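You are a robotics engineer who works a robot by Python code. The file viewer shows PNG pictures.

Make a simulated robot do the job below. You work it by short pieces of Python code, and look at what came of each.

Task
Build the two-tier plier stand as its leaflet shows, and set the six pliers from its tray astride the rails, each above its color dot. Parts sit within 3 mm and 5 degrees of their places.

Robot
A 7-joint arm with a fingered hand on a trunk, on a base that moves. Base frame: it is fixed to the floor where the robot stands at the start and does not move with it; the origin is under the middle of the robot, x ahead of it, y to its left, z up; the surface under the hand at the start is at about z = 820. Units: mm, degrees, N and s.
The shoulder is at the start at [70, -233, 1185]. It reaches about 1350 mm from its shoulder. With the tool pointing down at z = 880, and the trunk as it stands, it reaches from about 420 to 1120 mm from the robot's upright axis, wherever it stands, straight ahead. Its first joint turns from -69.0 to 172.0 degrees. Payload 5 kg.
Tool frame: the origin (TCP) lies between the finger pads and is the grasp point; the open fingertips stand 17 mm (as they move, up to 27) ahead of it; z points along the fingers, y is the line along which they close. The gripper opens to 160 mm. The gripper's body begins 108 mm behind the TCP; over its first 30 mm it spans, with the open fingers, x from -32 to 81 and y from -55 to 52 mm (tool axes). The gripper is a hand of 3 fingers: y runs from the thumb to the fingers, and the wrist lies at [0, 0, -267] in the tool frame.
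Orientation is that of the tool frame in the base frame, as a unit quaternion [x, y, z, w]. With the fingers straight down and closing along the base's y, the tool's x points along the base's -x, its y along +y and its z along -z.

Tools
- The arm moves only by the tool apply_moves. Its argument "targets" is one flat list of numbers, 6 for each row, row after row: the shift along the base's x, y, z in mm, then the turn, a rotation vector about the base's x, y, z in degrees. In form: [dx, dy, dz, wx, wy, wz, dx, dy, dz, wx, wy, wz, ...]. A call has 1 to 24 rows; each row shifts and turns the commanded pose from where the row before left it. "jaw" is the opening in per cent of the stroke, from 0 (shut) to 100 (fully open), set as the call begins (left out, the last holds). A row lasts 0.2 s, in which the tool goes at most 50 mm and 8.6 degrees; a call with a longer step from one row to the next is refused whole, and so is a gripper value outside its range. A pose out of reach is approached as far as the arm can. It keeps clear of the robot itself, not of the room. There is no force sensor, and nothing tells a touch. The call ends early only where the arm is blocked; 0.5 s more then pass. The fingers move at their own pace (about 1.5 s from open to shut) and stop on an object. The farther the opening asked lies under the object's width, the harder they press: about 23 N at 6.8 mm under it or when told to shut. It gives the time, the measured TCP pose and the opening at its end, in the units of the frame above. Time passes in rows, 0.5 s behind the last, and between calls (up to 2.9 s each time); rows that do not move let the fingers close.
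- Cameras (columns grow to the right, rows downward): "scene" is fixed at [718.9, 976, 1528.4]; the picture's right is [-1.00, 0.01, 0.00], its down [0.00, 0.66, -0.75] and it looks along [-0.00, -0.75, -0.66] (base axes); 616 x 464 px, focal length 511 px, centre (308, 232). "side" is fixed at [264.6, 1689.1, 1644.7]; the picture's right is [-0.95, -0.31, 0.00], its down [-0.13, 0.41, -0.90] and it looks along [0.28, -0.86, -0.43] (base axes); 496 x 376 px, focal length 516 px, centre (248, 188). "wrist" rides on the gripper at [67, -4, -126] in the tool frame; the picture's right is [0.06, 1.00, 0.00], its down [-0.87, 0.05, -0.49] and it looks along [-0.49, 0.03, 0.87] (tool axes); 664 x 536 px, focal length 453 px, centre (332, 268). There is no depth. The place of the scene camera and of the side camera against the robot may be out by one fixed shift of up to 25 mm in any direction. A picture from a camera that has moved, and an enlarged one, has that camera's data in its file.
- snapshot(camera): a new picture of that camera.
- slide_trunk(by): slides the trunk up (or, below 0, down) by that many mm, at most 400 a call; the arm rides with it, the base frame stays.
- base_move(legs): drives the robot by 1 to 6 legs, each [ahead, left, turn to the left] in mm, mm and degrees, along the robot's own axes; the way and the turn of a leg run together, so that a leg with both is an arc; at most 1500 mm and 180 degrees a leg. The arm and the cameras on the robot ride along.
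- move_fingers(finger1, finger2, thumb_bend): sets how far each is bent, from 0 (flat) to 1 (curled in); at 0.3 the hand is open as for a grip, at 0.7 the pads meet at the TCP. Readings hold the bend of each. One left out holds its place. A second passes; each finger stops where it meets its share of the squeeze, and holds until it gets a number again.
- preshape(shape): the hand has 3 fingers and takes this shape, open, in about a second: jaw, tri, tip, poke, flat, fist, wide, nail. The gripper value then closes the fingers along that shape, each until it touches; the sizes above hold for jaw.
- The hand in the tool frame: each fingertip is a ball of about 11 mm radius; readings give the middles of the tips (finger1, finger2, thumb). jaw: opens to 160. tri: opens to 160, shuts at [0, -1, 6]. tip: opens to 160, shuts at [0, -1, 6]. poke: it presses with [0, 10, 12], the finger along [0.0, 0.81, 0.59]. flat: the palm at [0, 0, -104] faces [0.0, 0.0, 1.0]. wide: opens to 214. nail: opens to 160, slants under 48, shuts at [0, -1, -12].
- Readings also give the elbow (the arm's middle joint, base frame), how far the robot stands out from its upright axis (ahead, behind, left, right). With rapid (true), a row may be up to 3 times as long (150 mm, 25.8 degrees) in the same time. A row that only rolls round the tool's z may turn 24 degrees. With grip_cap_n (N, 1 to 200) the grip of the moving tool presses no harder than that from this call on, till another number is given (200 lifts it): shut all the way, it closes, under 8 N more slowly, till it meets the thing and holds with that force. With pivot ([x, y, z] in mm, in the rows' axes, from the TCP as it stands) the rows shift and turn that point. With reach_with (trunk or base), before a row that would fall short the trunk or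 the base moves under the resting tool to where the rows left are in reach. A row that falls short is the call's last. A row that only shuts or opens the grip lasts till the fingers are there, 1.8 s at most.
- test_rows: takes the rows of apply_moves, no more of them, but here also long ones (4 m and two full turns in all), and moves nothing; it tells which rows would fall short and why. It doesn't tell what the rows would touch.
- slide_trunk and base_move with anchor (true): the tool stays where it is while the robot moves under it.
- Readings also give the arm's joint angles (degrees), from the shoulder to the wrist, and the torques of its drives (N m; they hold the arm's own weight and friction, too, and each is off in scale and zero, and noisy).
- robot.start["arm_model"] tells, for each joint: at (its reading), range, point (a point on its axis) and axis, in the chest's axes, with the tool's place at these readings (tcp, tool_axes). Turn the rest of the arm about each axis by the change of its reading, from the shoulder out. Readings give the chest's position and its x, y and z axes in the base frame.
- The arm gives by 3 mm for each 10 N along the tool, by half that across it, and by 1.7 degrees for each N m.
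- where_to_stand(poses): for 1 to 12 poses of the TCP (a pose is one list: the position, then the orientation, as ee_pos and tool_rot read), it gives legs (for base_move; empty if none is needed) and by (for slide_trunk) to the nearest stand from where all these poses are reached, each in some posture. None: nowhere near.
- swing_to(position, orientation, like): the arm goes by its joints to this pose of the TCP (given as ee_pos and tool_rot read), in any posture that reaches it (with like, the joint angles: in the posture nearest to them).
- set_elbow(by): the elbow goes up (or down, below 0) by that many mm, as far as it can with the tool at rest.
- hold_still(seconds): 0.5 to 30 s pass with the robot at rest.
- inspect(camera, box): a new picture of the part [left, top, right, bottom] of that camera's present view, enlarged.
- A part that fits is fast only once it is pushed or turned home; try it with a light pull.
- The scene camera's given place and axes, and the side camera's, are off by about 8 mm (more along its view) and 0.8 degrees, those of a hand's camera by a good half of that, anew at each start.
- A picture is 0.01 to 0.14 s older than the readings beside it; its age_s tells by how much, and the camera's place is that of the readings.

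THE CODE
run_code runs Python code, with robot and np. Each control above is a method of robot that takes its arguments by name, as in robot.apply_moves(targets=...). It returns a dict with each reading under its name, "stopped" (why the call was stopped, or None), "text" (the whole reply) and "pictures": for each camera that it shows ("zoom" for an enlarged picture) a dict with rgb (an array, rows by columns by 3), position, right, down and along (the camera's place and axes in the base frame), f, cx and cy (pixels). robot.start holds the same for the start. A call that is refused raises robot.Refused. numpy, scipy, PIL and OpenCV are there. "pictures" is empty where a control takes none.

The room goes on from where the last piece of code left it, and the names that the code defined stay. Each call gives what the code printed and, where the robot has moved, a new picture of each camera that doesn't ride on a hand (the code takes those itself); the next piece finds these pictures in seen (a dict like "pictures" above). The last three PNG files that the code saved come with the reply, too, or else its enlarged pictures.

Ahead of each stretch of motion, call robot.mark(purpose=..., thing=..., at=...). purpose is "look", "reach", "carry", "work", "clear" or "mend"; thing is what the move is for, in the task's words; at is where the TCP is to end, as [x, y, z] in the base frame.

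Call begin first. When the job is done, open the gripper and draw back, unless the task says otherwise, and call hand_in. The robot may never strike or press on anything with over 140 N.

Request:
begin()

```text
The code runs in /workdir/runs/start0.
time: 0.0
ee_pos: [691.0, -72.3, 1101.6]
tool_rot: [0.0, 1.0, -0.001, -0.001]
finger_gap: 160.0
shape: jaw
bend: [0.3, 0.3, 0.3]
fingertips: [[15.1, 90.3, 6.9], [-15.2, 90.1, 7.2], [-0.5, -91.7, 5.5]]
joint angles: [125.3, 27.5, -103.9, 107.7, -83.7, 30.3, 78.1]
joint torques: [46.96, -5.35, 18.14, -7.45, 0.13, 0.52, -0.19]
elbow: [497.8, -460.6, 1473.3]
trunk travel left (down, up): [-575.0, 365.0]
robot x, y, heading: [0.3, -4.9, 0.0]
stands out: [749.0, 280.0, 280.0, 548.0]
chest position: [4.4, -3.6, 1184.6]
chest axes: [[1.0, 0.0, -0.0044], [0.0, 1.0, 0.003], [0.0044, -0.003, 1.0]]
at 0 s; pictures: scene, side
```

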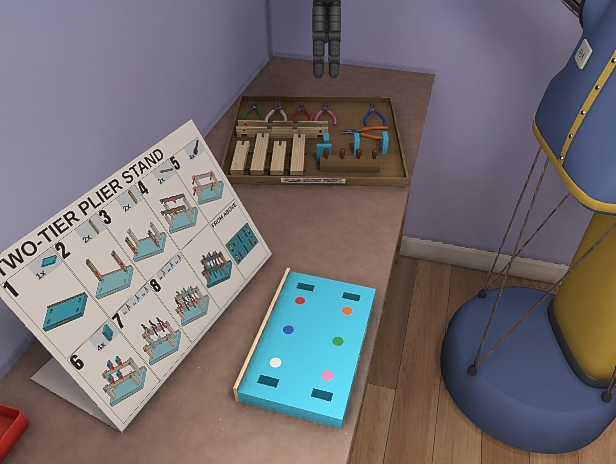

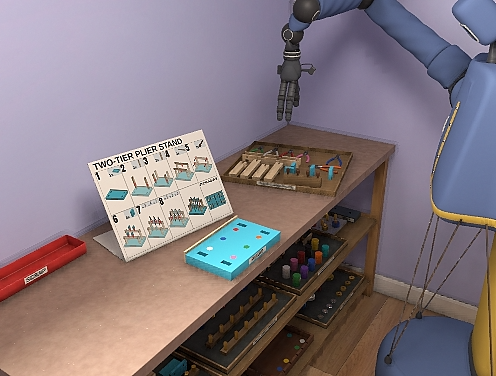

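```python
from PIL import Image
import os
print(os.getcwd())
def save(p,name):
    Image.fromarray(np.asarray(p['rgb']).astype(np.uint8)).save(name)
def zoom(cam,box,name):
    r=robot.inspect(camera=cam,box=box)
    p=r['pictures']['zoom']; save(p,name); 
    print(name,p['rgb'].shape,{k:v for k,v in p.items() if k!='rgb'})
    return p
print(robot.start.keys())
print(robot.start['arm_model'])
z1=zoom('scene',[0,110,280,440],'leaf.png')
z2=zoom('scene',[210,80,420,200],'tray.png')
r=robot.snapshot(camera='wrist'); w0=r['pictures']['wrist']; save(w0,'w0.png'); print({k:v for k,v in w0.items() if k!='rgb'})
```

```text
/workdir/runs/start0
dict_keys(['stopped', 'text', 'time', 'ee_pos', 'tool_rot', 'finger_gap', 'shape', 'bend', 'fingertips', 'joint angles', 'joint torques', 'elbow', 'trunk travel left (down, up)', 'robot x, y, heading', 'stands out', 'chest position', 'chest axes', 'pictures', 'arm_model'])
{'at': [125.3, 27.45, -103.87, 107.67, -83.72, 30.28, 78.07], 'range': [[-66.0, 170.0], [-23.0, 147.0], [-147.0, 147.0], [2.0, 144.0], [-84.0, 84.0], [-115.0, 115.0], [-172.0, 172.0]], 'point': [[64.8, -141.7, 1.3], [64.8, -229.6, 1.5], [186.4, -307.1, 88.7], [489.2, -455.2, 294.4], [631.4, -54.4, 272.4], [678.6, -64.6, 191.5], [679.0, -64.9, 136.5]], 'axis': [[0.0, -1.0, 0.003], [0.5814, -0.0025, -0.8136], [0.722, -0.4595, 0.5173], [-0.4746, 0.2152, 0.8535], [0.8408, -0.1762, 0.5119], [0.207, 0.9783, -0.0034], [0.008, -0.0052, -1.0]], 'slides': [False, False, False, False, False, False, False], 'tcp': [680.7, -66.0, -75.3], 'tool_axes': [[-1.0, 0.0004, -0.008], [0.0004, 1.0, -0.0051], [0.008, -0.0052, -1.0]]}
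leaf.png (464, 616, 3) {'position': array([ 718.9,  976. , 1528.4]), 'right': array([-1.    ,  0.0061,  0.    ]), 'down': array([ 0.004 ,  0.6596, -0.7516]), 'along': array([-0.0046, -0.7516, -0.6596]), 'f': 718.8, 'cx': 433.1, 'cy': 171.5, 'age_s': 0.077}
tray.png (464, 616, 3) {'position': array([ 718.9,  976. , 1528.4]), 'right': array([-1.    ,  0.0061,  0.    ]), 'down': array([ 0.004 ,  0.6596, -0.7516]), 'along': array([-0.0046, -0.7516, -0.6596]), 'f': 1499.6, 'cx': 287.5, 'cy': 501.9, 'age_s': 0.077}
{'position': array([ 624.6,  -76.4, 1227.7]), 'right': array([-0.0623,  0.9981,  0.0013]), 'down': array([0.8697, 0.0536, 0.4906]), 'along': array([ 0.4897,  0.0317, -0.8714]), 'f': 452.8, 'cx': 332.0, 'cy': 268.0, 'age_s': 0.087}
at 0 s; pictures: leaf.png, tray.png, w0.png
```

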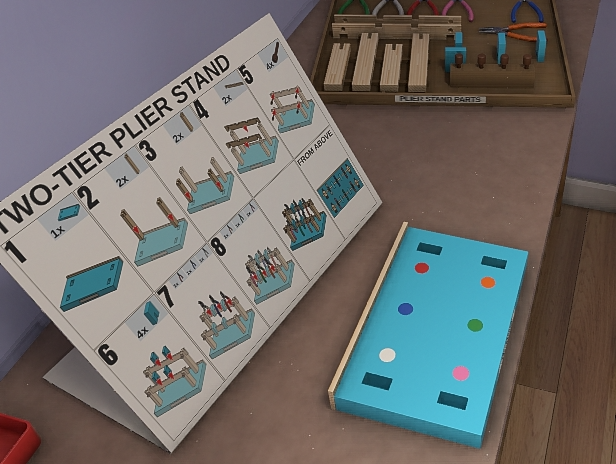

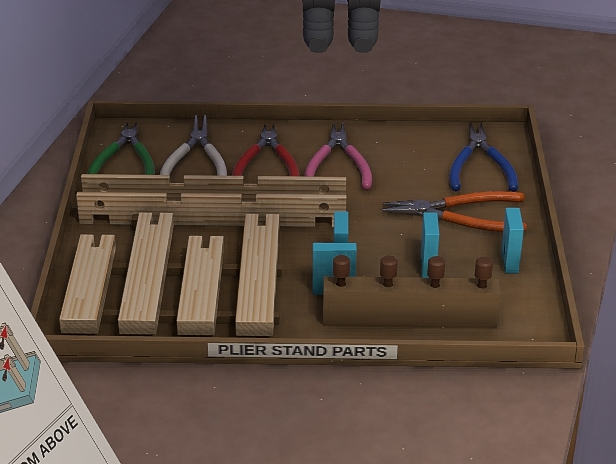

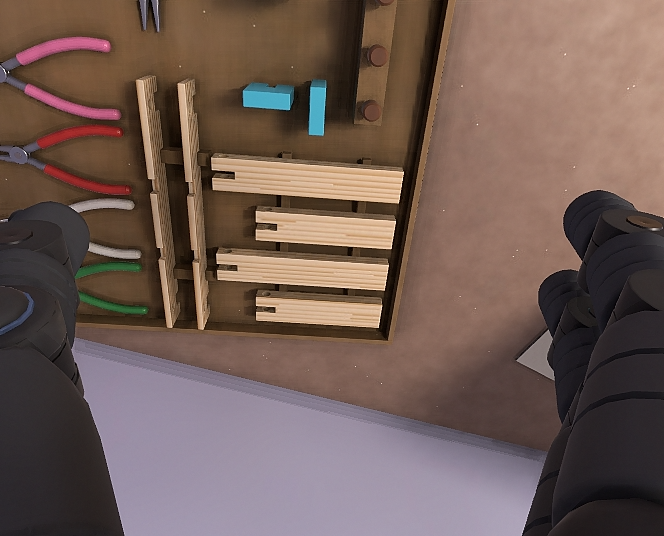

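```python
zoom('scene',[0,240,120,340],'a.png')
zoom('scene',[70,190,180,300],'b.png')
zoom('scene',[140,130,240,240],'c.png')
```

```text
a.png (464, 616, 3) {'position': array([ 718.9,  976. , 1528.4]), 'right': array([-1.    ,  0.0061,  0.    ]), 'down': array([ 0.004 ,  0.6596, -0.7516]), 'along': array([-0.0046, -0.7516, -0.6596]), 'f': 2372.1, 'cx': 1429.1, 'cy': -37.1, 'age_s': 0.077}
b.png (464, 616, 3) {'position': array([ 718.9,  976. , 1528.4]), 'right': array([-1.    ,  0.0061,  0.    ]), 'down': array([ 0.004 ,  0.6596, -0.7516]), 'along': array([-0.0046, -0.7516, -0.6596]), 'f': 2156.5, 'cx': 1079.9, 'cy': 177.2, 'age_s': 0.077}
c.png (464, 616, 3) {'position': array([ 718.9,  976. , 1528.4]), 'right': array([-1.    ,  0.0061,  0.    ]), 'down': array([ 0.004 ,  0.6596, -0.7516]), 'along': array([-0.0046, -0.7516, -0.6596]), 'f': 2156.5, 'cx': 805.7, 'cy': 430.3, 'age_s': 0.077}
at 0 s; pictures: a.png, b.png, c.png
```

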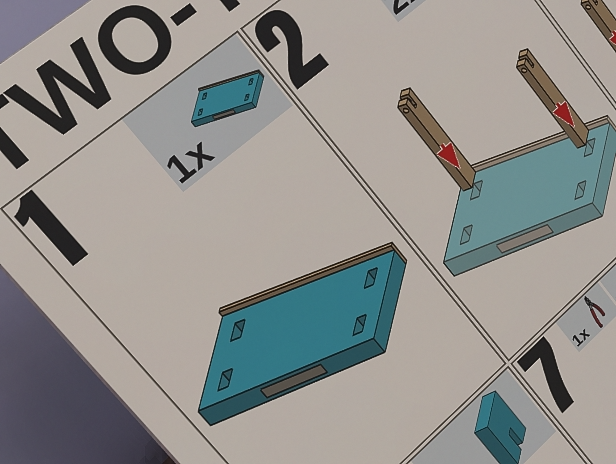

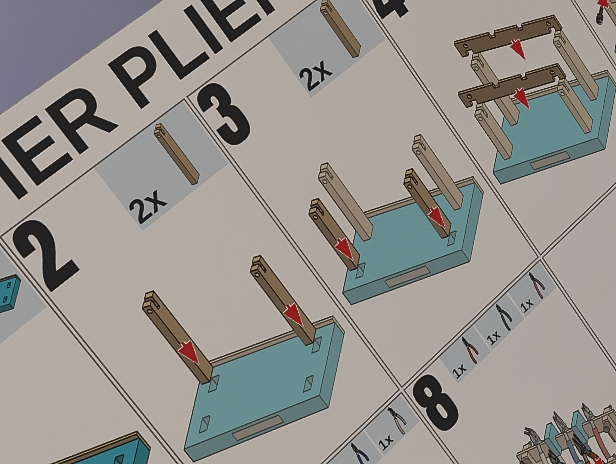

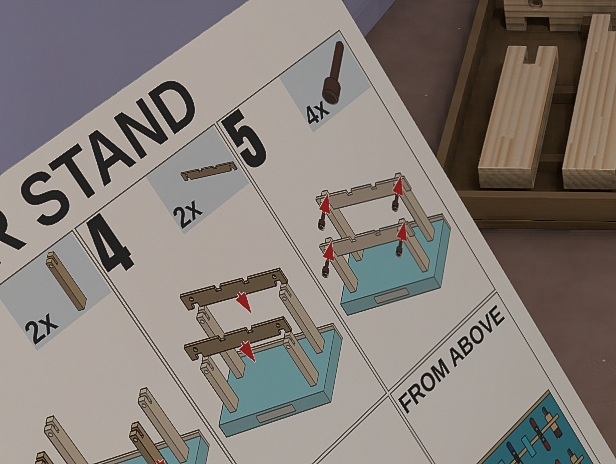

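```python
zoom('scene',[60,310,170,420],'a.png')
zoom('scene',[110,265,220,370],'b.png')
zoom('scene',[180,200,280,300],'c.png')
```

```text
a.png (464, 616, 3) {'position': array([ 718.9,  976. , 1528.4]), 'right': array([-1.    ,  0.0061,  0.    ]), 'down': array([ 0.004 ,  0.6596, -0.7516]), 'along': array([-0.0046, -0.7516, -0.6596]), 'f': 2156.5, 'cx': 1122.1, 'cy': -329.0, 'age_s': 0.077}
b.png (464, 616, 3) {'position': array([ 718.9,  976. , 1528.4]), 'right': array([-1.    ,  0.0061,  0.    ]), 'down': array([ 0.004 ,  0.6596, -0.7516]), 'along': array([-0.0046, -0.7516, -0.6596]), 'f': 2259.1, 'cx': 939.9, 'cy': -145.8, 'age_s': 0.077}
c.png (464, 616, 3) {'position': array([ 718.9,  976. , 1528.4]), 'right': array([-1.    ,  0.0061,  0.    ]), 'down': array([ 0.004 ,  0.6596, -0.7516]), 'along': array([-0.0046, -0.7516, -0.6596]), 'f': 2372.1, 'cx': 669.9, 'cy': 148.5, 'age_s': 0.077}
at 0 s; pictures: a.png, b.png, c.png
```

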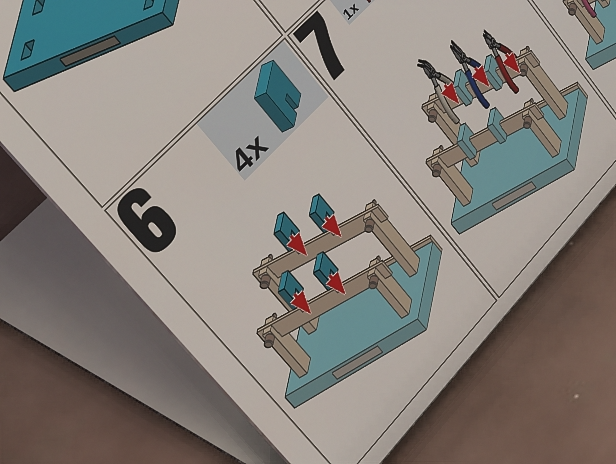

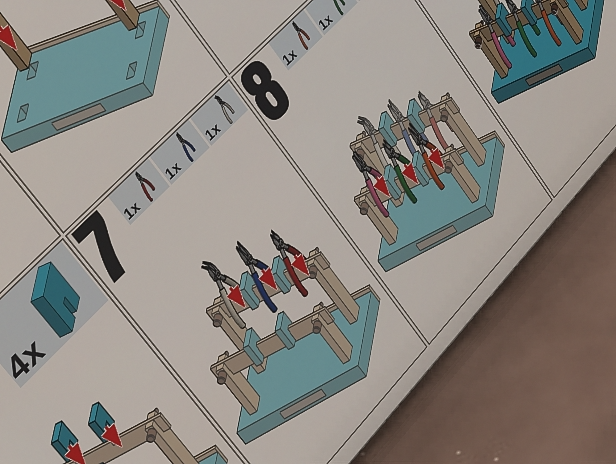

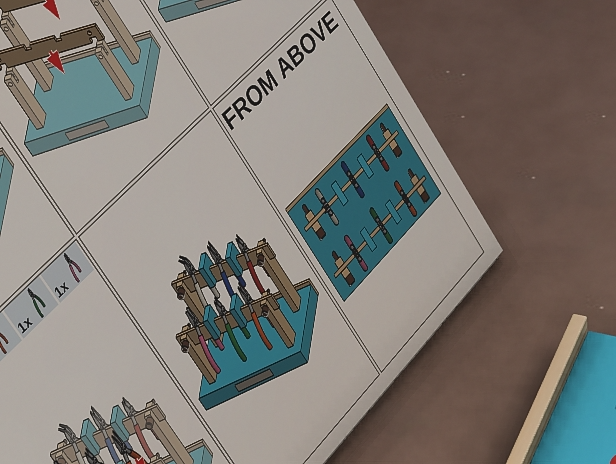

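```python
zoom('side',[85,145,165,210],'a.png')
zoom('side',[145,135,225,200],'b.png')
zoom('side',[105,185,235,260],'c.png')
```

```text
a.png (376, 496, 3) {'position': array([ 264.6, 1689.1, 1644.7]), 'right': array([-0.9522, -0.3055,  0.    ]), 'down': array([-0.1302,  0.4058, -0.9047]), 'along': array([ 0.2763, -0.8614, -0.4261]), 'f': 2987.9, 'cx': 959.5, 'cy': 248.7, 'age_s': 0.095}
b.png (376, 496, 3) {'position': array([ 264.6, 1689.1, 1644.7]), 'right': array([-0.9522, -0.3055,  0.    ]), 'down': array([-0.1302,  0.4058, -0.9047]), 'along': array([ 0.2763, -0.8614, -0.4261]), 'f': 2987.9, 'cx': 612.4, 'cy': 306.6, 'age_s': 0.095}
c.png (376, 496, 3) {'position': array([ 264.6, 1689.1, 1644.7]), 'right': array([-0.9522, -0.3055,  0.    ]), 'down': array([-0.1302,  0.4058, -0.9047]), 'along': array([ 0.2763, -0.8614, -0.4261]), 'f': 1970.7, 'cx': 545.6, 'cy': 56.4, 'age_s': 0.095}
at 0 s; pictures: a.png, b.png, c.png
```

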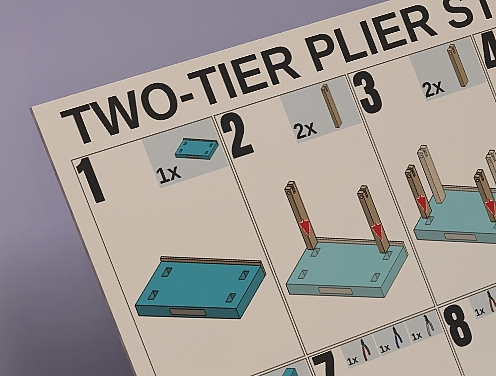

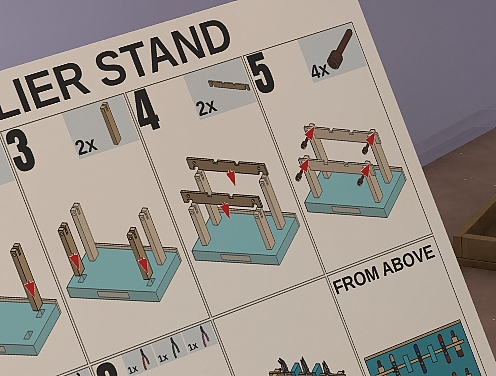

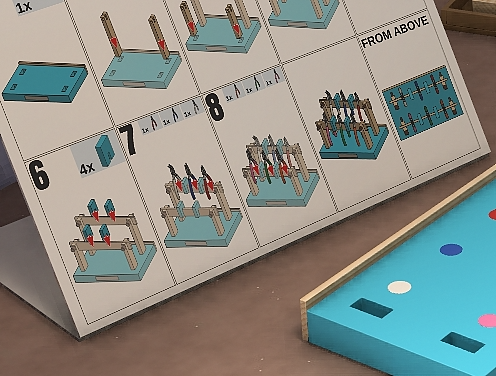

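```python
import cv2
def mosaic(cam,box,S=6):
    # returns hi-res picture dict
    W,H={'scene':(616,464),'side':(496,376),'wrist':(664,536)}[cam]
    l,t,r,b=box
    out=np.zeros(((b-t)*S,(r-l)*S,3),np.uint8)
    tw,th=W//S,H//S
    base=robot.snapshot(camera=cam)['pictures'][cam]
    F=base['f']*S; CX=(base['cx']-l)*S; CY=(base['cy']-t)*S
    for y in range(t,b,th-4):
        for x in range(l,r,tw-4):
            x0=min(x,W-tw); y0=min(y,H-th)
            p=robot.inspect(camera=cam,box=[x0,y0,x0+tw,y0+th])['pictures']['zoom']
            s=F/p['f']
            M=np.array([[s,0,CX-s*p['cx']+0.5*s-0.5],[0,s,CY-s*p['cy']+0.5*s-0.5]])
            im=np.asarray(p['rgb']).astype(np.uint8)
            w=cv2.warpAffine(im,M,(out.shape[1],out.shape[0]),flags=cv2.INTER_CUBIC)
            m=cv2.warpAffine(np.ones(im.shape[:2],np.uint8)*255,M,(out.shape[1],out.shape[0]),flags=cv2.INTER_NEAREST)
            m=cv2.erode(m,np.ones((5,5),np.uint8))>0
            out[m]=w[m]
    d=dict(base); d.update(rgb=out,f=F,cx=CX,cy=CY)
    return d
import time
t=time.time()
ML=mosaic('scene',[0,110,280,440]); print(time.time()-t)
save(ML,'ml.png')
```

```text
7.621703624725342
at 0 s; pictures: ml.png
```

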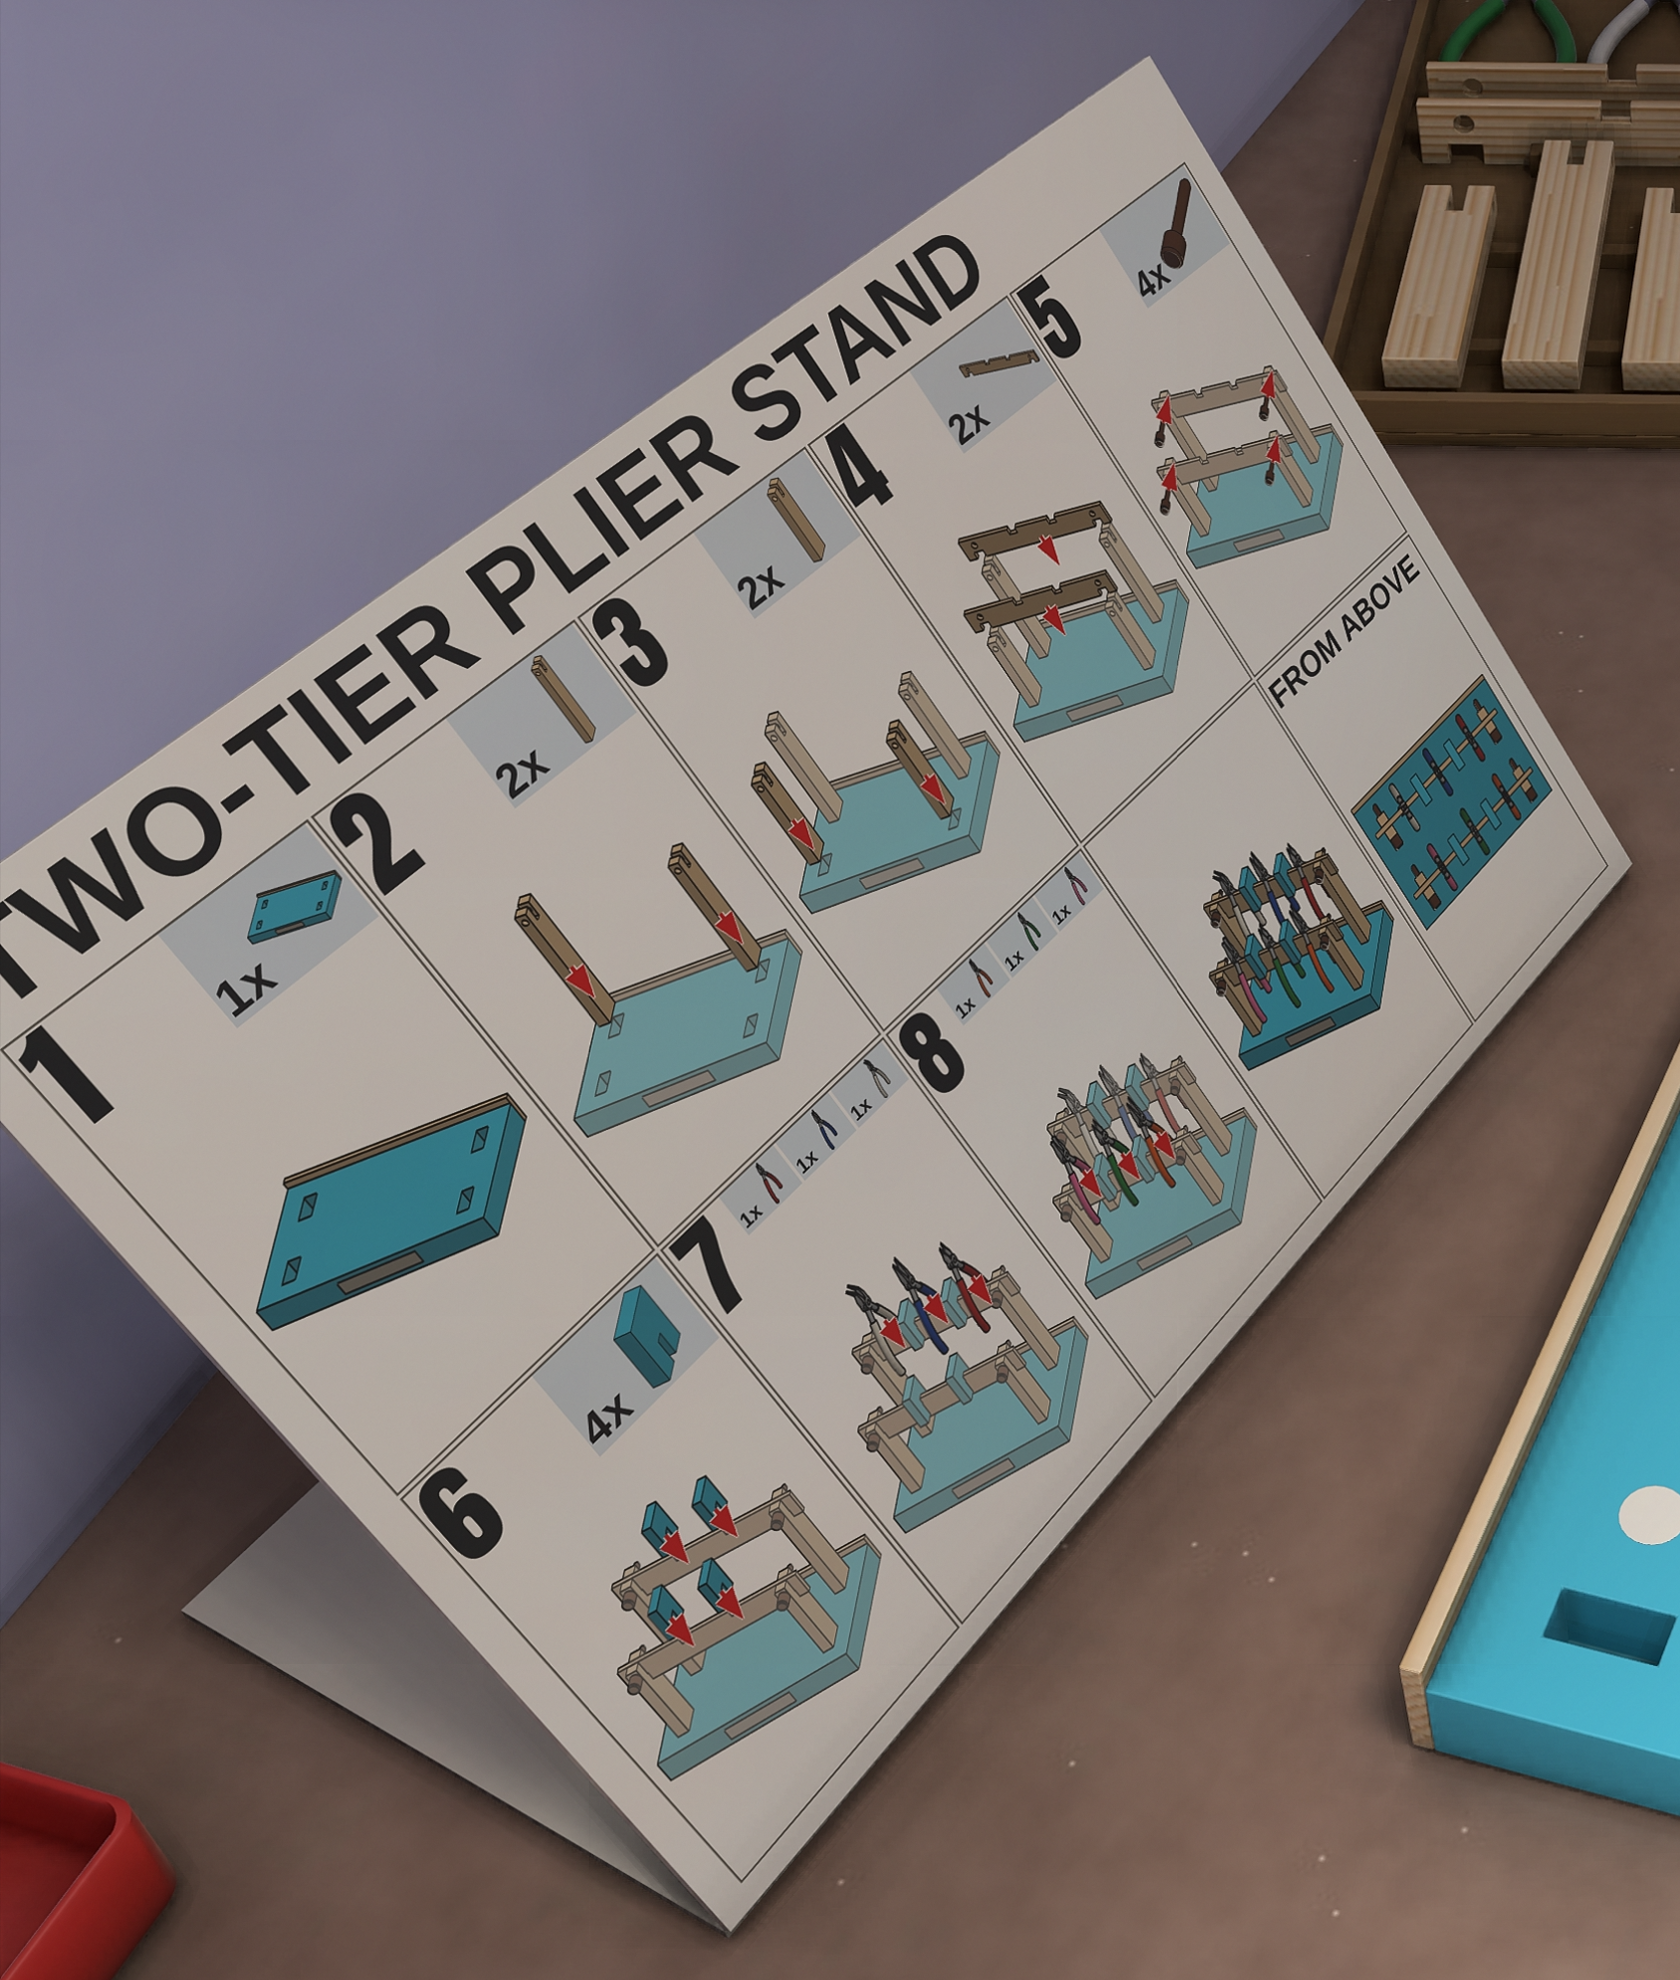

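```python
src=np.float32([[2,1049],[1185,163],[1607,865],[741,1880]])
dst=np.float32([[20,20],[2520,20],[2520,1320],[20,1320]])
Hh=cv2.getPerspectiveTransform(src,dst)
rect=cv2.warpPerspective(ML['rgb'],Hh,(2540,1340),flags=cv2.INTER_CUBIC)
Image.fromarray(rect).save('rect.png')
MT=mosaic('scene',[210,85,420,195]); save(MT,'mt.png')
MB=mosaic('scene',[225,260,385,435]); save(MB,'mb.png')
```

```text
at 0 s; pictures: mt.png, mb.png
```

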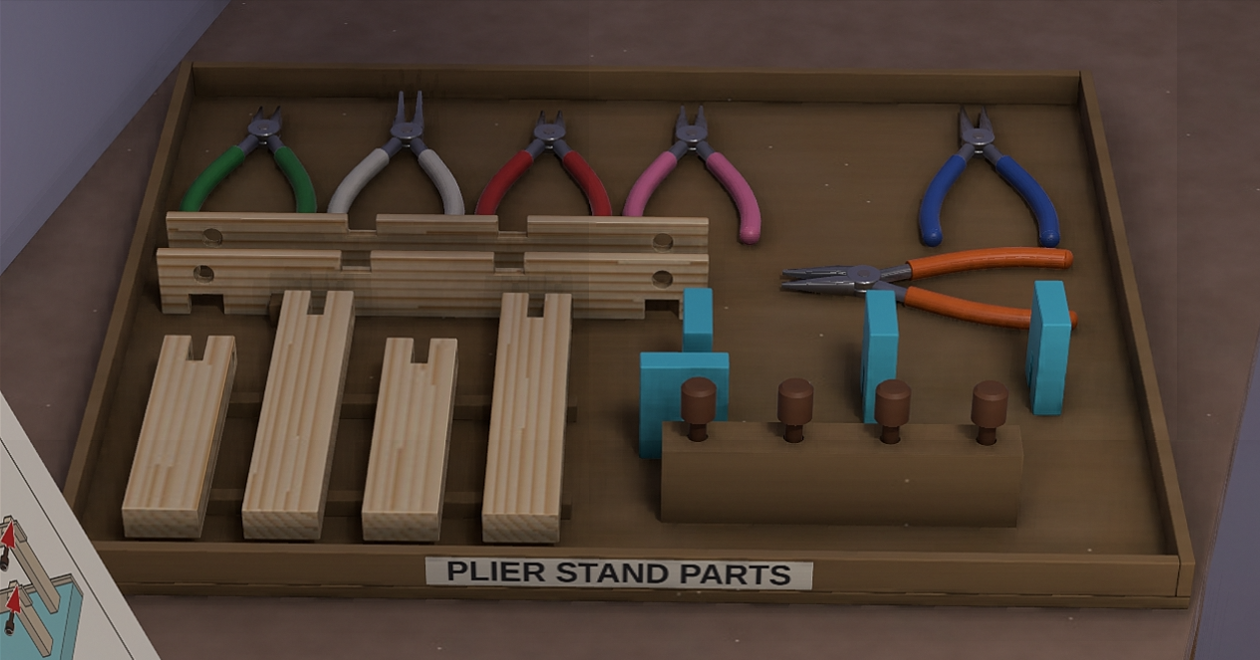

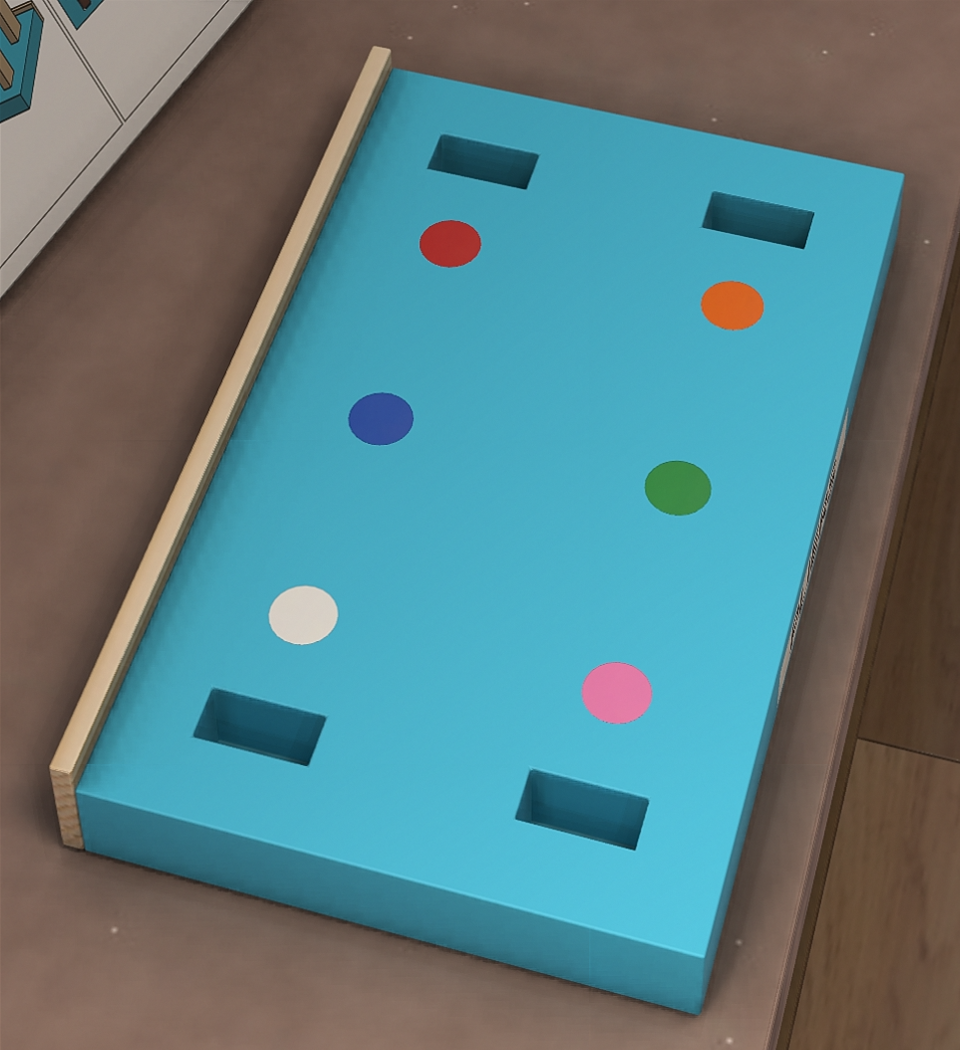

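View /workdir/runs/start0/rect.png

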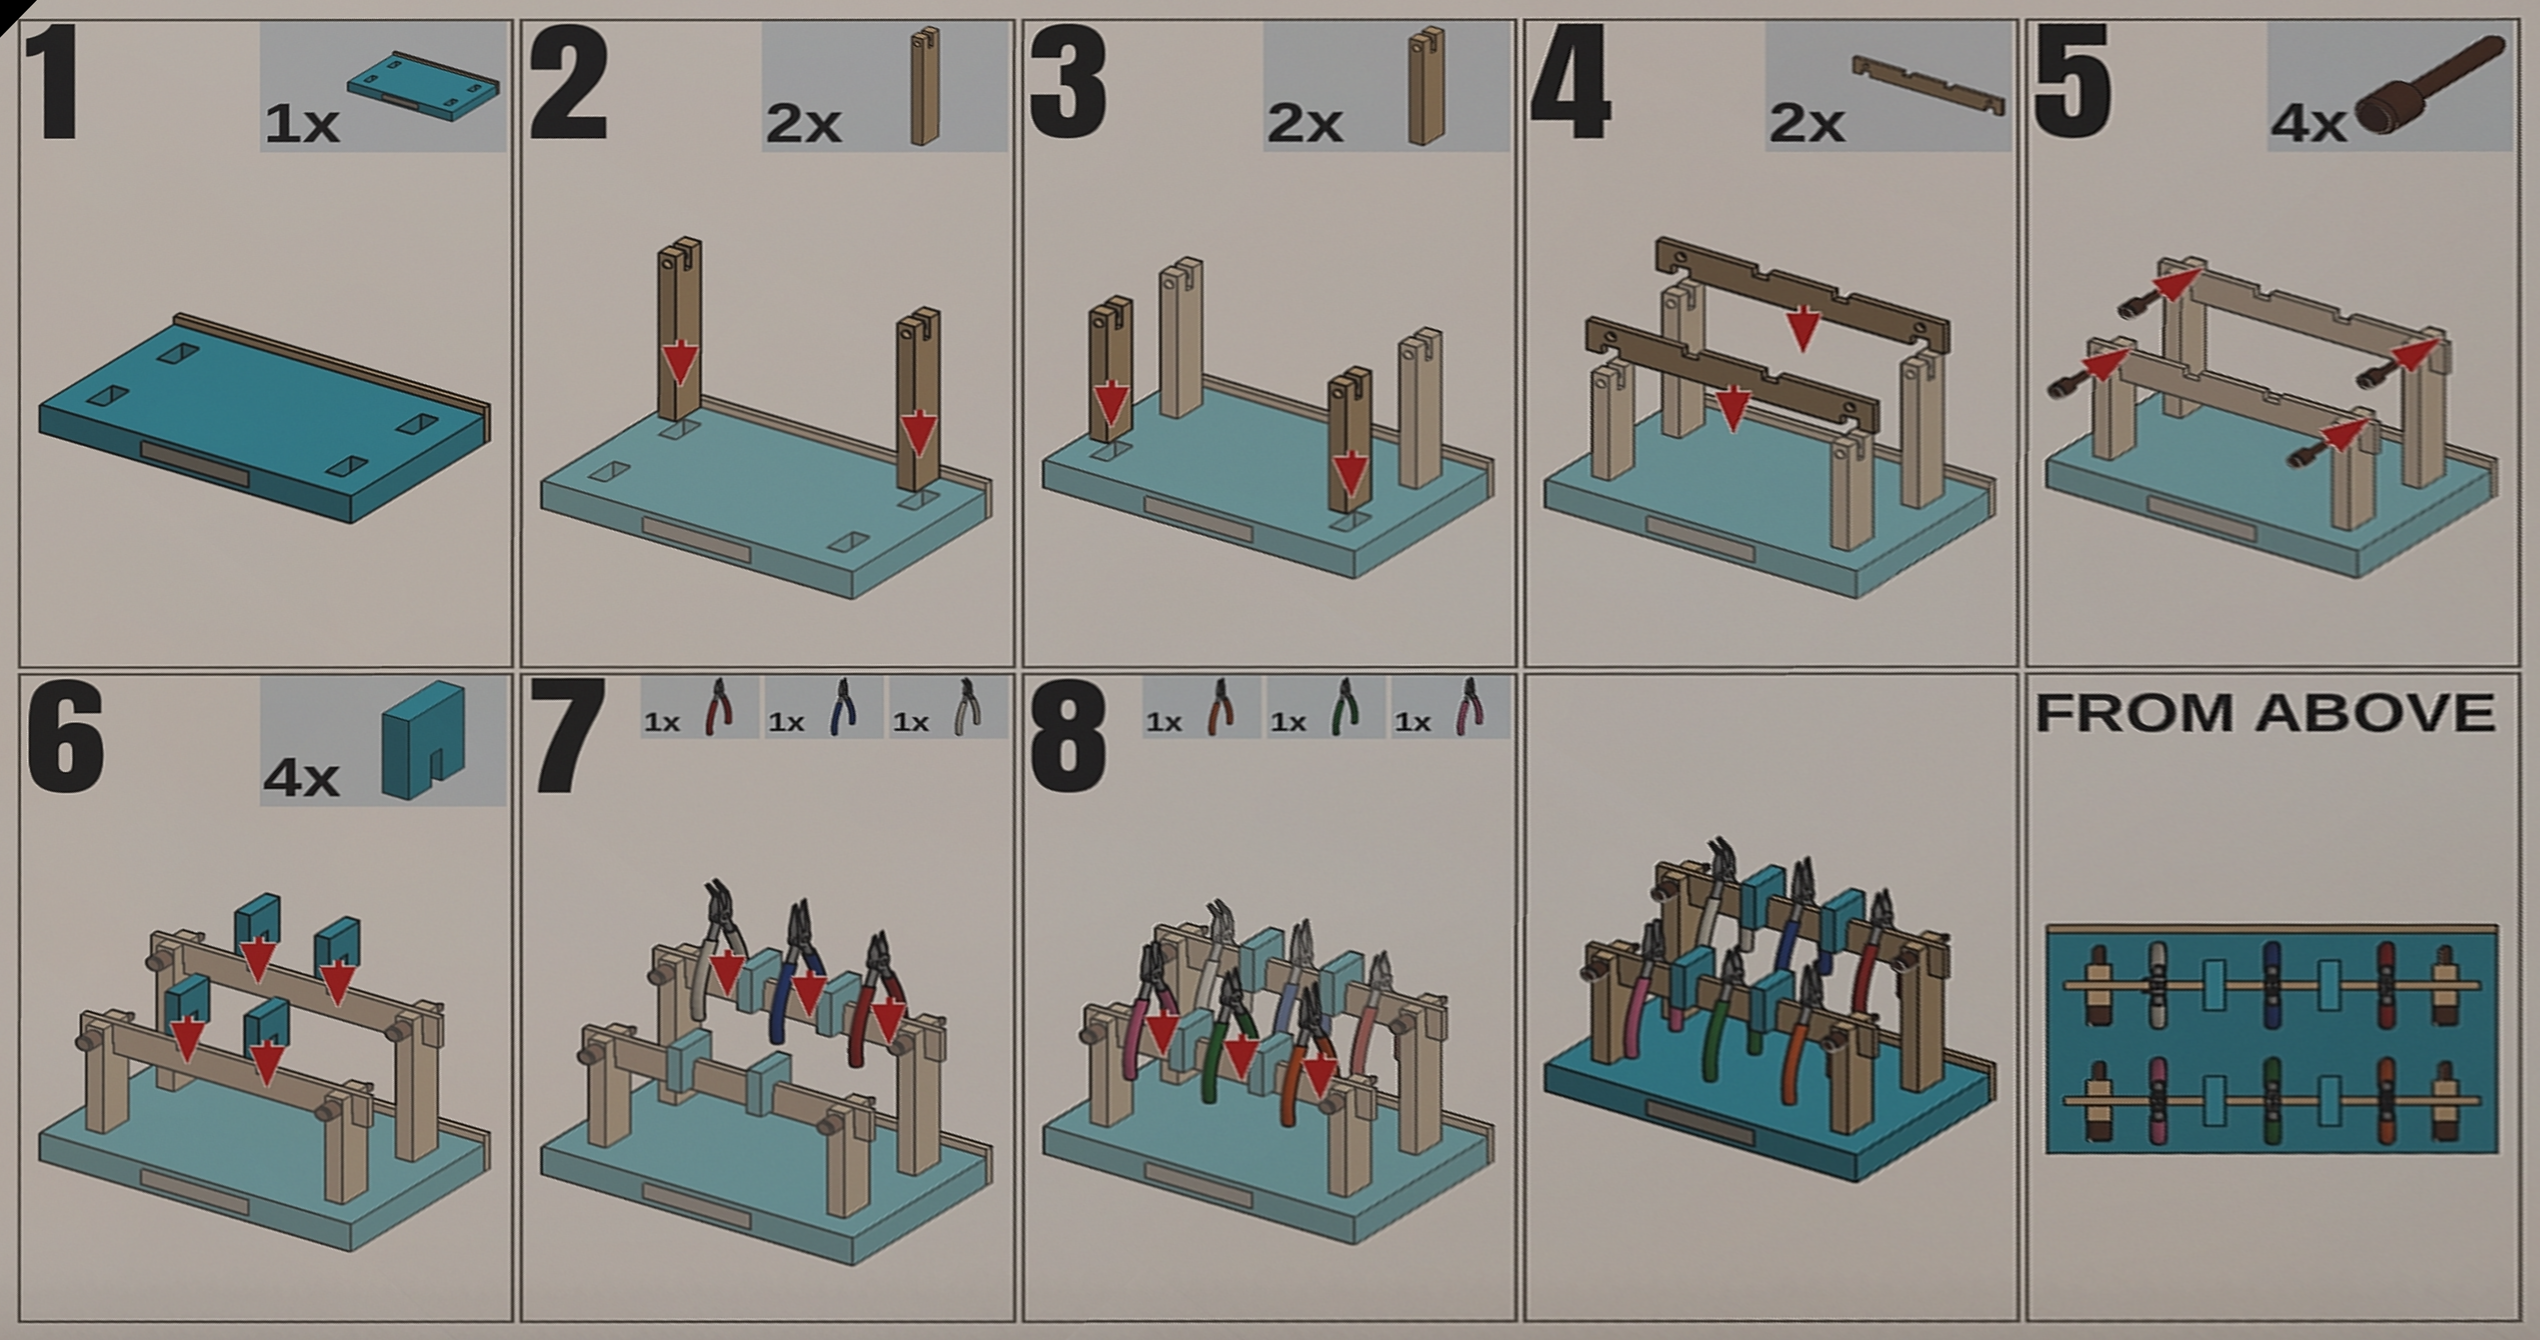

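```python
ST=mosaic('side',[215,135,360,200]); save(ST,'st.png')
SB=mosaic('side',[175,210,290,290]); save(SB,'sb.png')
W0=mosaic('wrist',[0,0,460,350],S=4); save(W0,'w0m.png')
```

```text
at 0 s; pictures: st.png, sb.png, w0m.png
```

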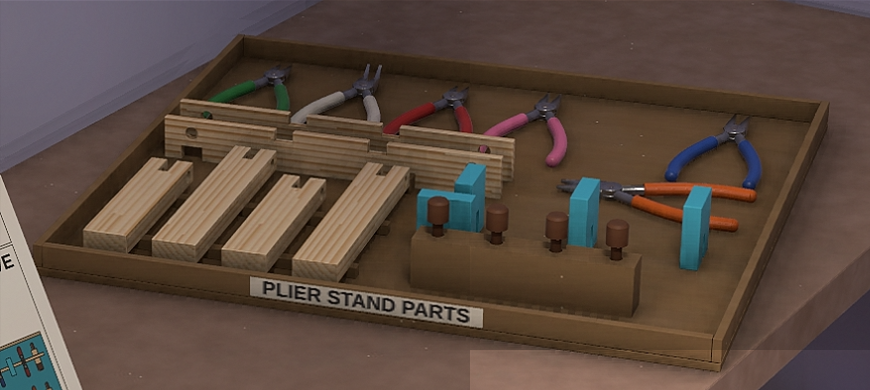

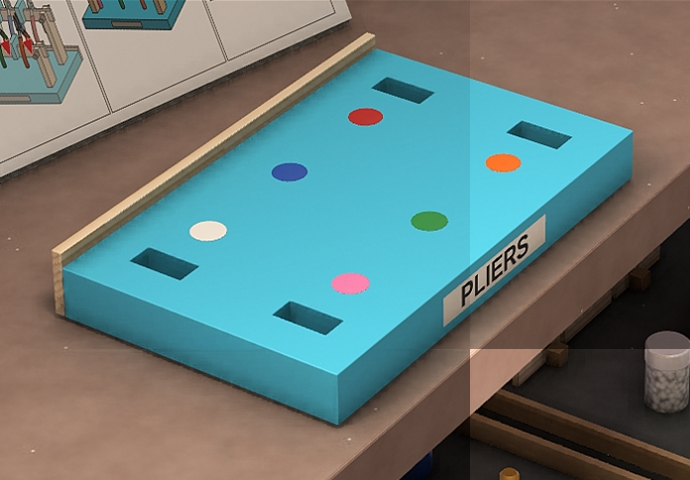

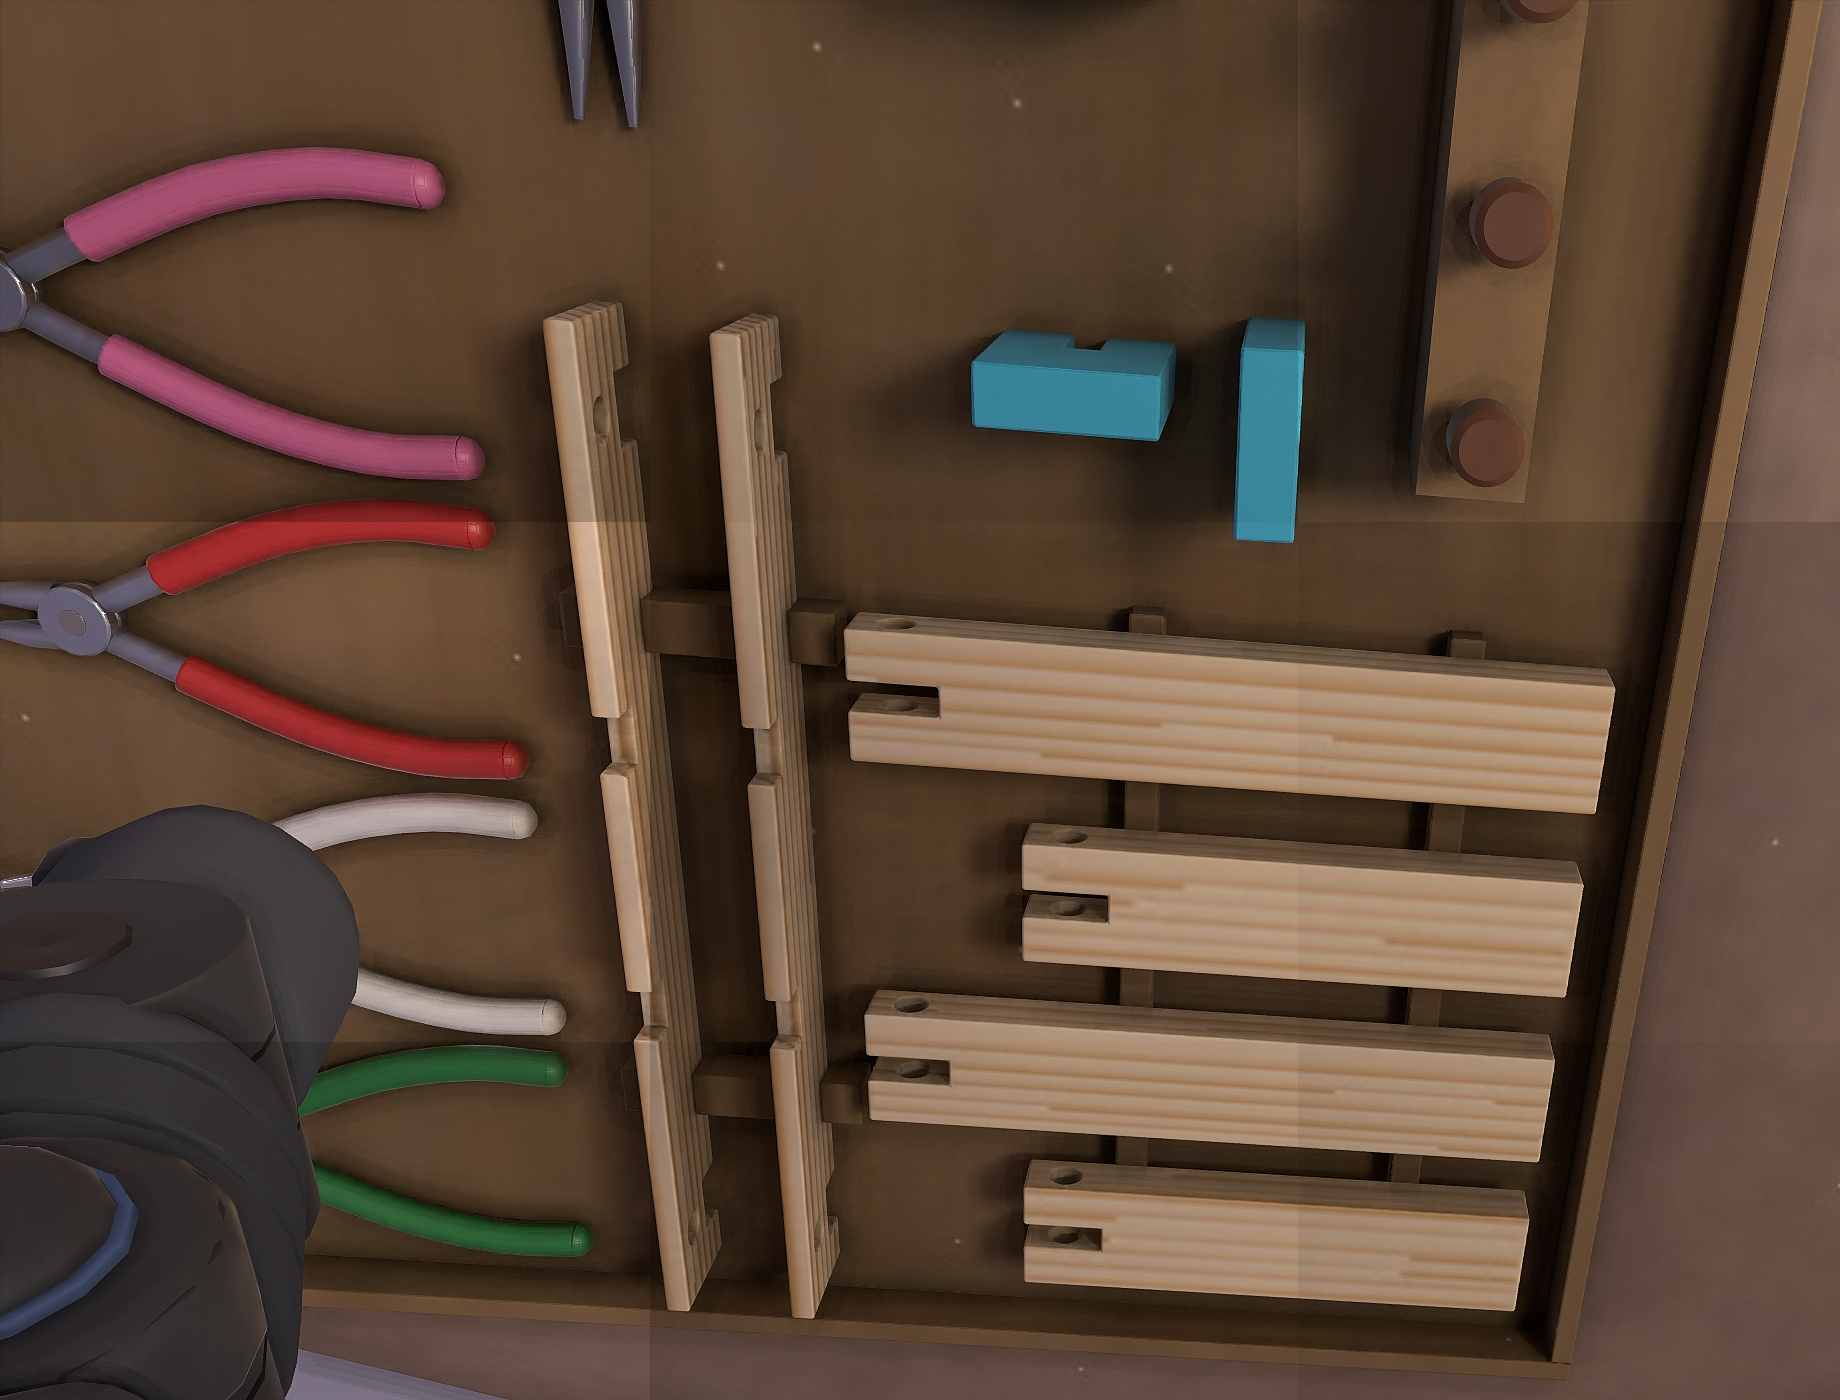

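```python
from scipy.spatial.transform import Rotation as Rot
from scipy.optimize import least_squares
np.set_printoptions(precision=2,suppress=True,linewidth=150)
def camR(p):
    M=np.array([p['right'],p['down'],p['along']]).T
    U,_,Vt=np.linalg.svd(M); return U@Vt
def ray(p,u,v):
    d=camR(p)@np.array([(u-p['cx'])/p['f'],(v-p['cy'])/p['f'],1]); return np.array(p['position'],float),d/np.linalg.norm(d)
def proj(p,X):
    q=(np.asarray(X,float)-p['position'])@camR(p)
    return np.stack([p['cx']+p['f']*q[...,0]/q[...,2],p['cy']+p['f']*q[...,1]/q[...,2]],-1)
def onz(p,u,v,z):
    o,d=ray(p,u,v); return o+d*(z-o[2])/d[2]
def tri(*obs):
    A=np.zeros((3,3));b=np.zeros(3);rs=[]
    for p,u,v in obs:
        o,d=ray(p,u,v);P=np.eye(3)-np.outer(d,d);A+=P;b+=P@o;rs.append((o,P))
    X=np.linalg.solve(A,b)
    return X,[round(float(np.linalg.norm(P@(X-o))),1) for o,P in rs]
pts={'A1':((571,294),(845,629),(411,168)),'A2':((502,293),(850,760),(369,162)),'A3':((560,515),(1615,686),(338,265)),'A4':((483,514),(1596,813),(292,259)),
'D1':((162,336),(1025,1281),(152,157)),'D4':((122,509),(1515,1310),(83,231)),
'R1':((709,254),(710,333),(503,154)),'R2':((157,250),(793,1317),(164,116))}
for k,(a,b,c) in pts.items():
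    print(k,tri((MT,*a),(W0,*b)),tri((MT,*a),(ST,*c)))
for k,a,c in [('red',(450,243),(365,117)),('or',(732,305),(503,163)),('blue',(381,419),(289,172)),('green',(678,488),(429,221)),('white',(303,615),(208,231)),('pink',(617,693),(350,283)),('c1',(707,957),(339,374)),('c1b',(700,1014),(338,425)),('c2',(905,175),(633,129)),('c3',(77,793),(64,268))]:
    print(k,tri((MB,*a),(SB,*c)))
```

```text
A1 (array([ 725.79, -166.01,  861.03]), [7.2, 7.2]) (array([ 718.05, -188.69,  846.77]), [2.2, 2.2])
A2 (array([ 754.25, -166.73,  861.4 ]), [6.5, 6.5]) (array([ 747.76, -190.11,  846.7 ]), [2.3, 2.3])
A3 (array([729.95,  -7.65, 856.18]), [6.6, 6.6]) (array([722.57, -20.62, 846.92]), [2.1, 2.1])
A4 (array([758.81,  -7.98, 856.69]), [5.8, 5.8]) (array([752.75, -21.67, 846.61]), [1.9, 1.9])
D1 (array([ 891.59, -133.54,  860.09]), [3.2, 3.2]) (array([ 891.42, -157.28,  845.45]), [2.3, 2.3])
D4 (array([895.26, -10.86, 857.22]), [3.1, 3.1]) (array([894.91, -29.11, 844.09]), [1.7, 1.7])
R1 (array([ 668.44, -185.5 ,  868.11]), [8.5, 8.5]) (array([ 658.26, -200.92,  859.36]), [2.4, 2.4])
R2 (array([ 898.44, -188.53,  869.57]), [3.6, 3.6]) (array([ 898.39, -207.72,  856.61]), [0.8, 0.8])
red (array([727.15, 378.64, 846.81]), [3.0, 3.0])
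or (array([645.94, 402.46, 847.16]), [3.3, 3.3])
blue (array([745.58, 442.73, 847.04]), [3.3, 3.3])
green (array([664.46, 466.61, 847.53]), [3.5, 3.5])
white (array([764.24, 506.07, 846.69]), [3.6, 3.6])
pink (array([683.02, 530.46, 847.75]), [3.7, 3.7])
c1 (array([663.7 , 602.23, 847.51]), [4.2, 4.2])
c1b (array([664.34, 602.32, 820.04]), [3.9, 3.9])
c2 (array([591.31, 354.35, 849.54]), [3.5, 3.5])
c3 (array([817.67, 557.67, 846.81]), [4.1, 4.1])
at 0 s; pictures: none, as the robot has not moved
```

```python
def mosaic(cam,box,S=6):
    W,H={'scene':(616,464),'side':(496,376),'wrist':(664,536)}[cam]
    l,t,r,b=[int(round(x)) for x in box]; l=max(l,0);t=max(t,0);r=min(r,W);b=min(b,H)
    acc=np.zeros(((b-t)*S,(r-l)*S,3),np.float32); wt=np.zeros(acc.shape[:2],np.float32)
    tw,th=W//S,H//S
    rr=robot.snapshot(camera=cam); base=rr['pictures'][cam]
    F=base['f']*S; CX=(base['cx']-l)*S; CY=(base['cy']-t)*S
    bimg=np.asarray(base['rgb']).astype(np.float32)
    def starts(a,b_,n,N):
        if b_-a<=n-2: return [int(np.clip((a+b_-n)//2,0,N-n))]
        k=int(np.ceil((b_-a+2-n)/(n-10)))+1
        return [int(np.clip(round(x),0,N-n)) for x in np.linspace(a-1,b_+1-n,k)]
    for y0 in starts(t,b,th,H):
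        for x0 in starts(l,r,tw,W):
            p=robot.inspect(camera=cam,box=[x0,y0,x0+tw,y0+th])['pictures']['zoom']
            s=F/p['f']
            M=np.array([[s,0,CX-s*p['cx']+0.5*s-0.5],[0,s,CY-s*p['cy']+0.5*s-0.5]])
            im=np.asarray(p['rgb']).astype(np.float32)
            g=bimg[y0:y0+th,x0:x0+tw].mean()/max(im.mean(),1); im=im*g
            h_,w_=im.shape[:2]
            ww=np.minimum(np.minimum(np.arange(h_),np.arange(h_)[::-1])[:,None],np.minimum(np.arange(w_),np.arange(w_)[::-1])[None,:]).astype(np.float32)
            ww=np.clip(ww/(8*S),1e-4,1)**2
            w=cv2.warpAffine(im,M,(acc.shape[1],acc.shape[0]),flags=cv2.INTER_CUBIC,borderMode=cv2.BORDER_REPLICATE)
            m=cv2.warpAffine(ww,M,(acc.shape[1],acc.shape[0]),flags=cv2.INTER_LINEAR)
            acc+=w*m[...,None]; wt+=m
    out=np.clip(acc/np.maximum(wt,1e-12)[...,None],0,255).astype(np.uint8)
    d=dict(base); d.update(rgb=out,f=F,cx=CX,cy=CY,cam=cam)
    if 'ee_pos' in rr: d.update(ee=np.array(rr['ee_pos']),q=np.array(rr['tool_rot']))
    return d
r=robot.snapshot(camera='wrist'); print(r.keys(), r['text'])
print(robot.start['pictures']['scene']['f'],robot.start['pictures']['side']['f'])
HS=mosaic('scene',[290,0,365,90]); HD=mosaic('side',[255,0,345,135])
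im=np.zeros((810,990,3),np.uint8); im[:540,:450]=HS['rgb']; im[:,450:]=HD['rgb']; Image.fromarray(im).save('a.png')
print(robot.start['ee_pos'],robot.start['tool_rot'],w0['position'],w0['right'])
```

```text
dict_keys(['stopped', 'text', 'taken', 'pictures']) taken
511.2 516.5
[691.0, -72.3, 1101.6] [0.0, 1.0, -0.001, -0.001] [ 624.6  -76.4 1227.7] [-0.06  1.    0.  ]
at 0 s; pictures: a.png
```

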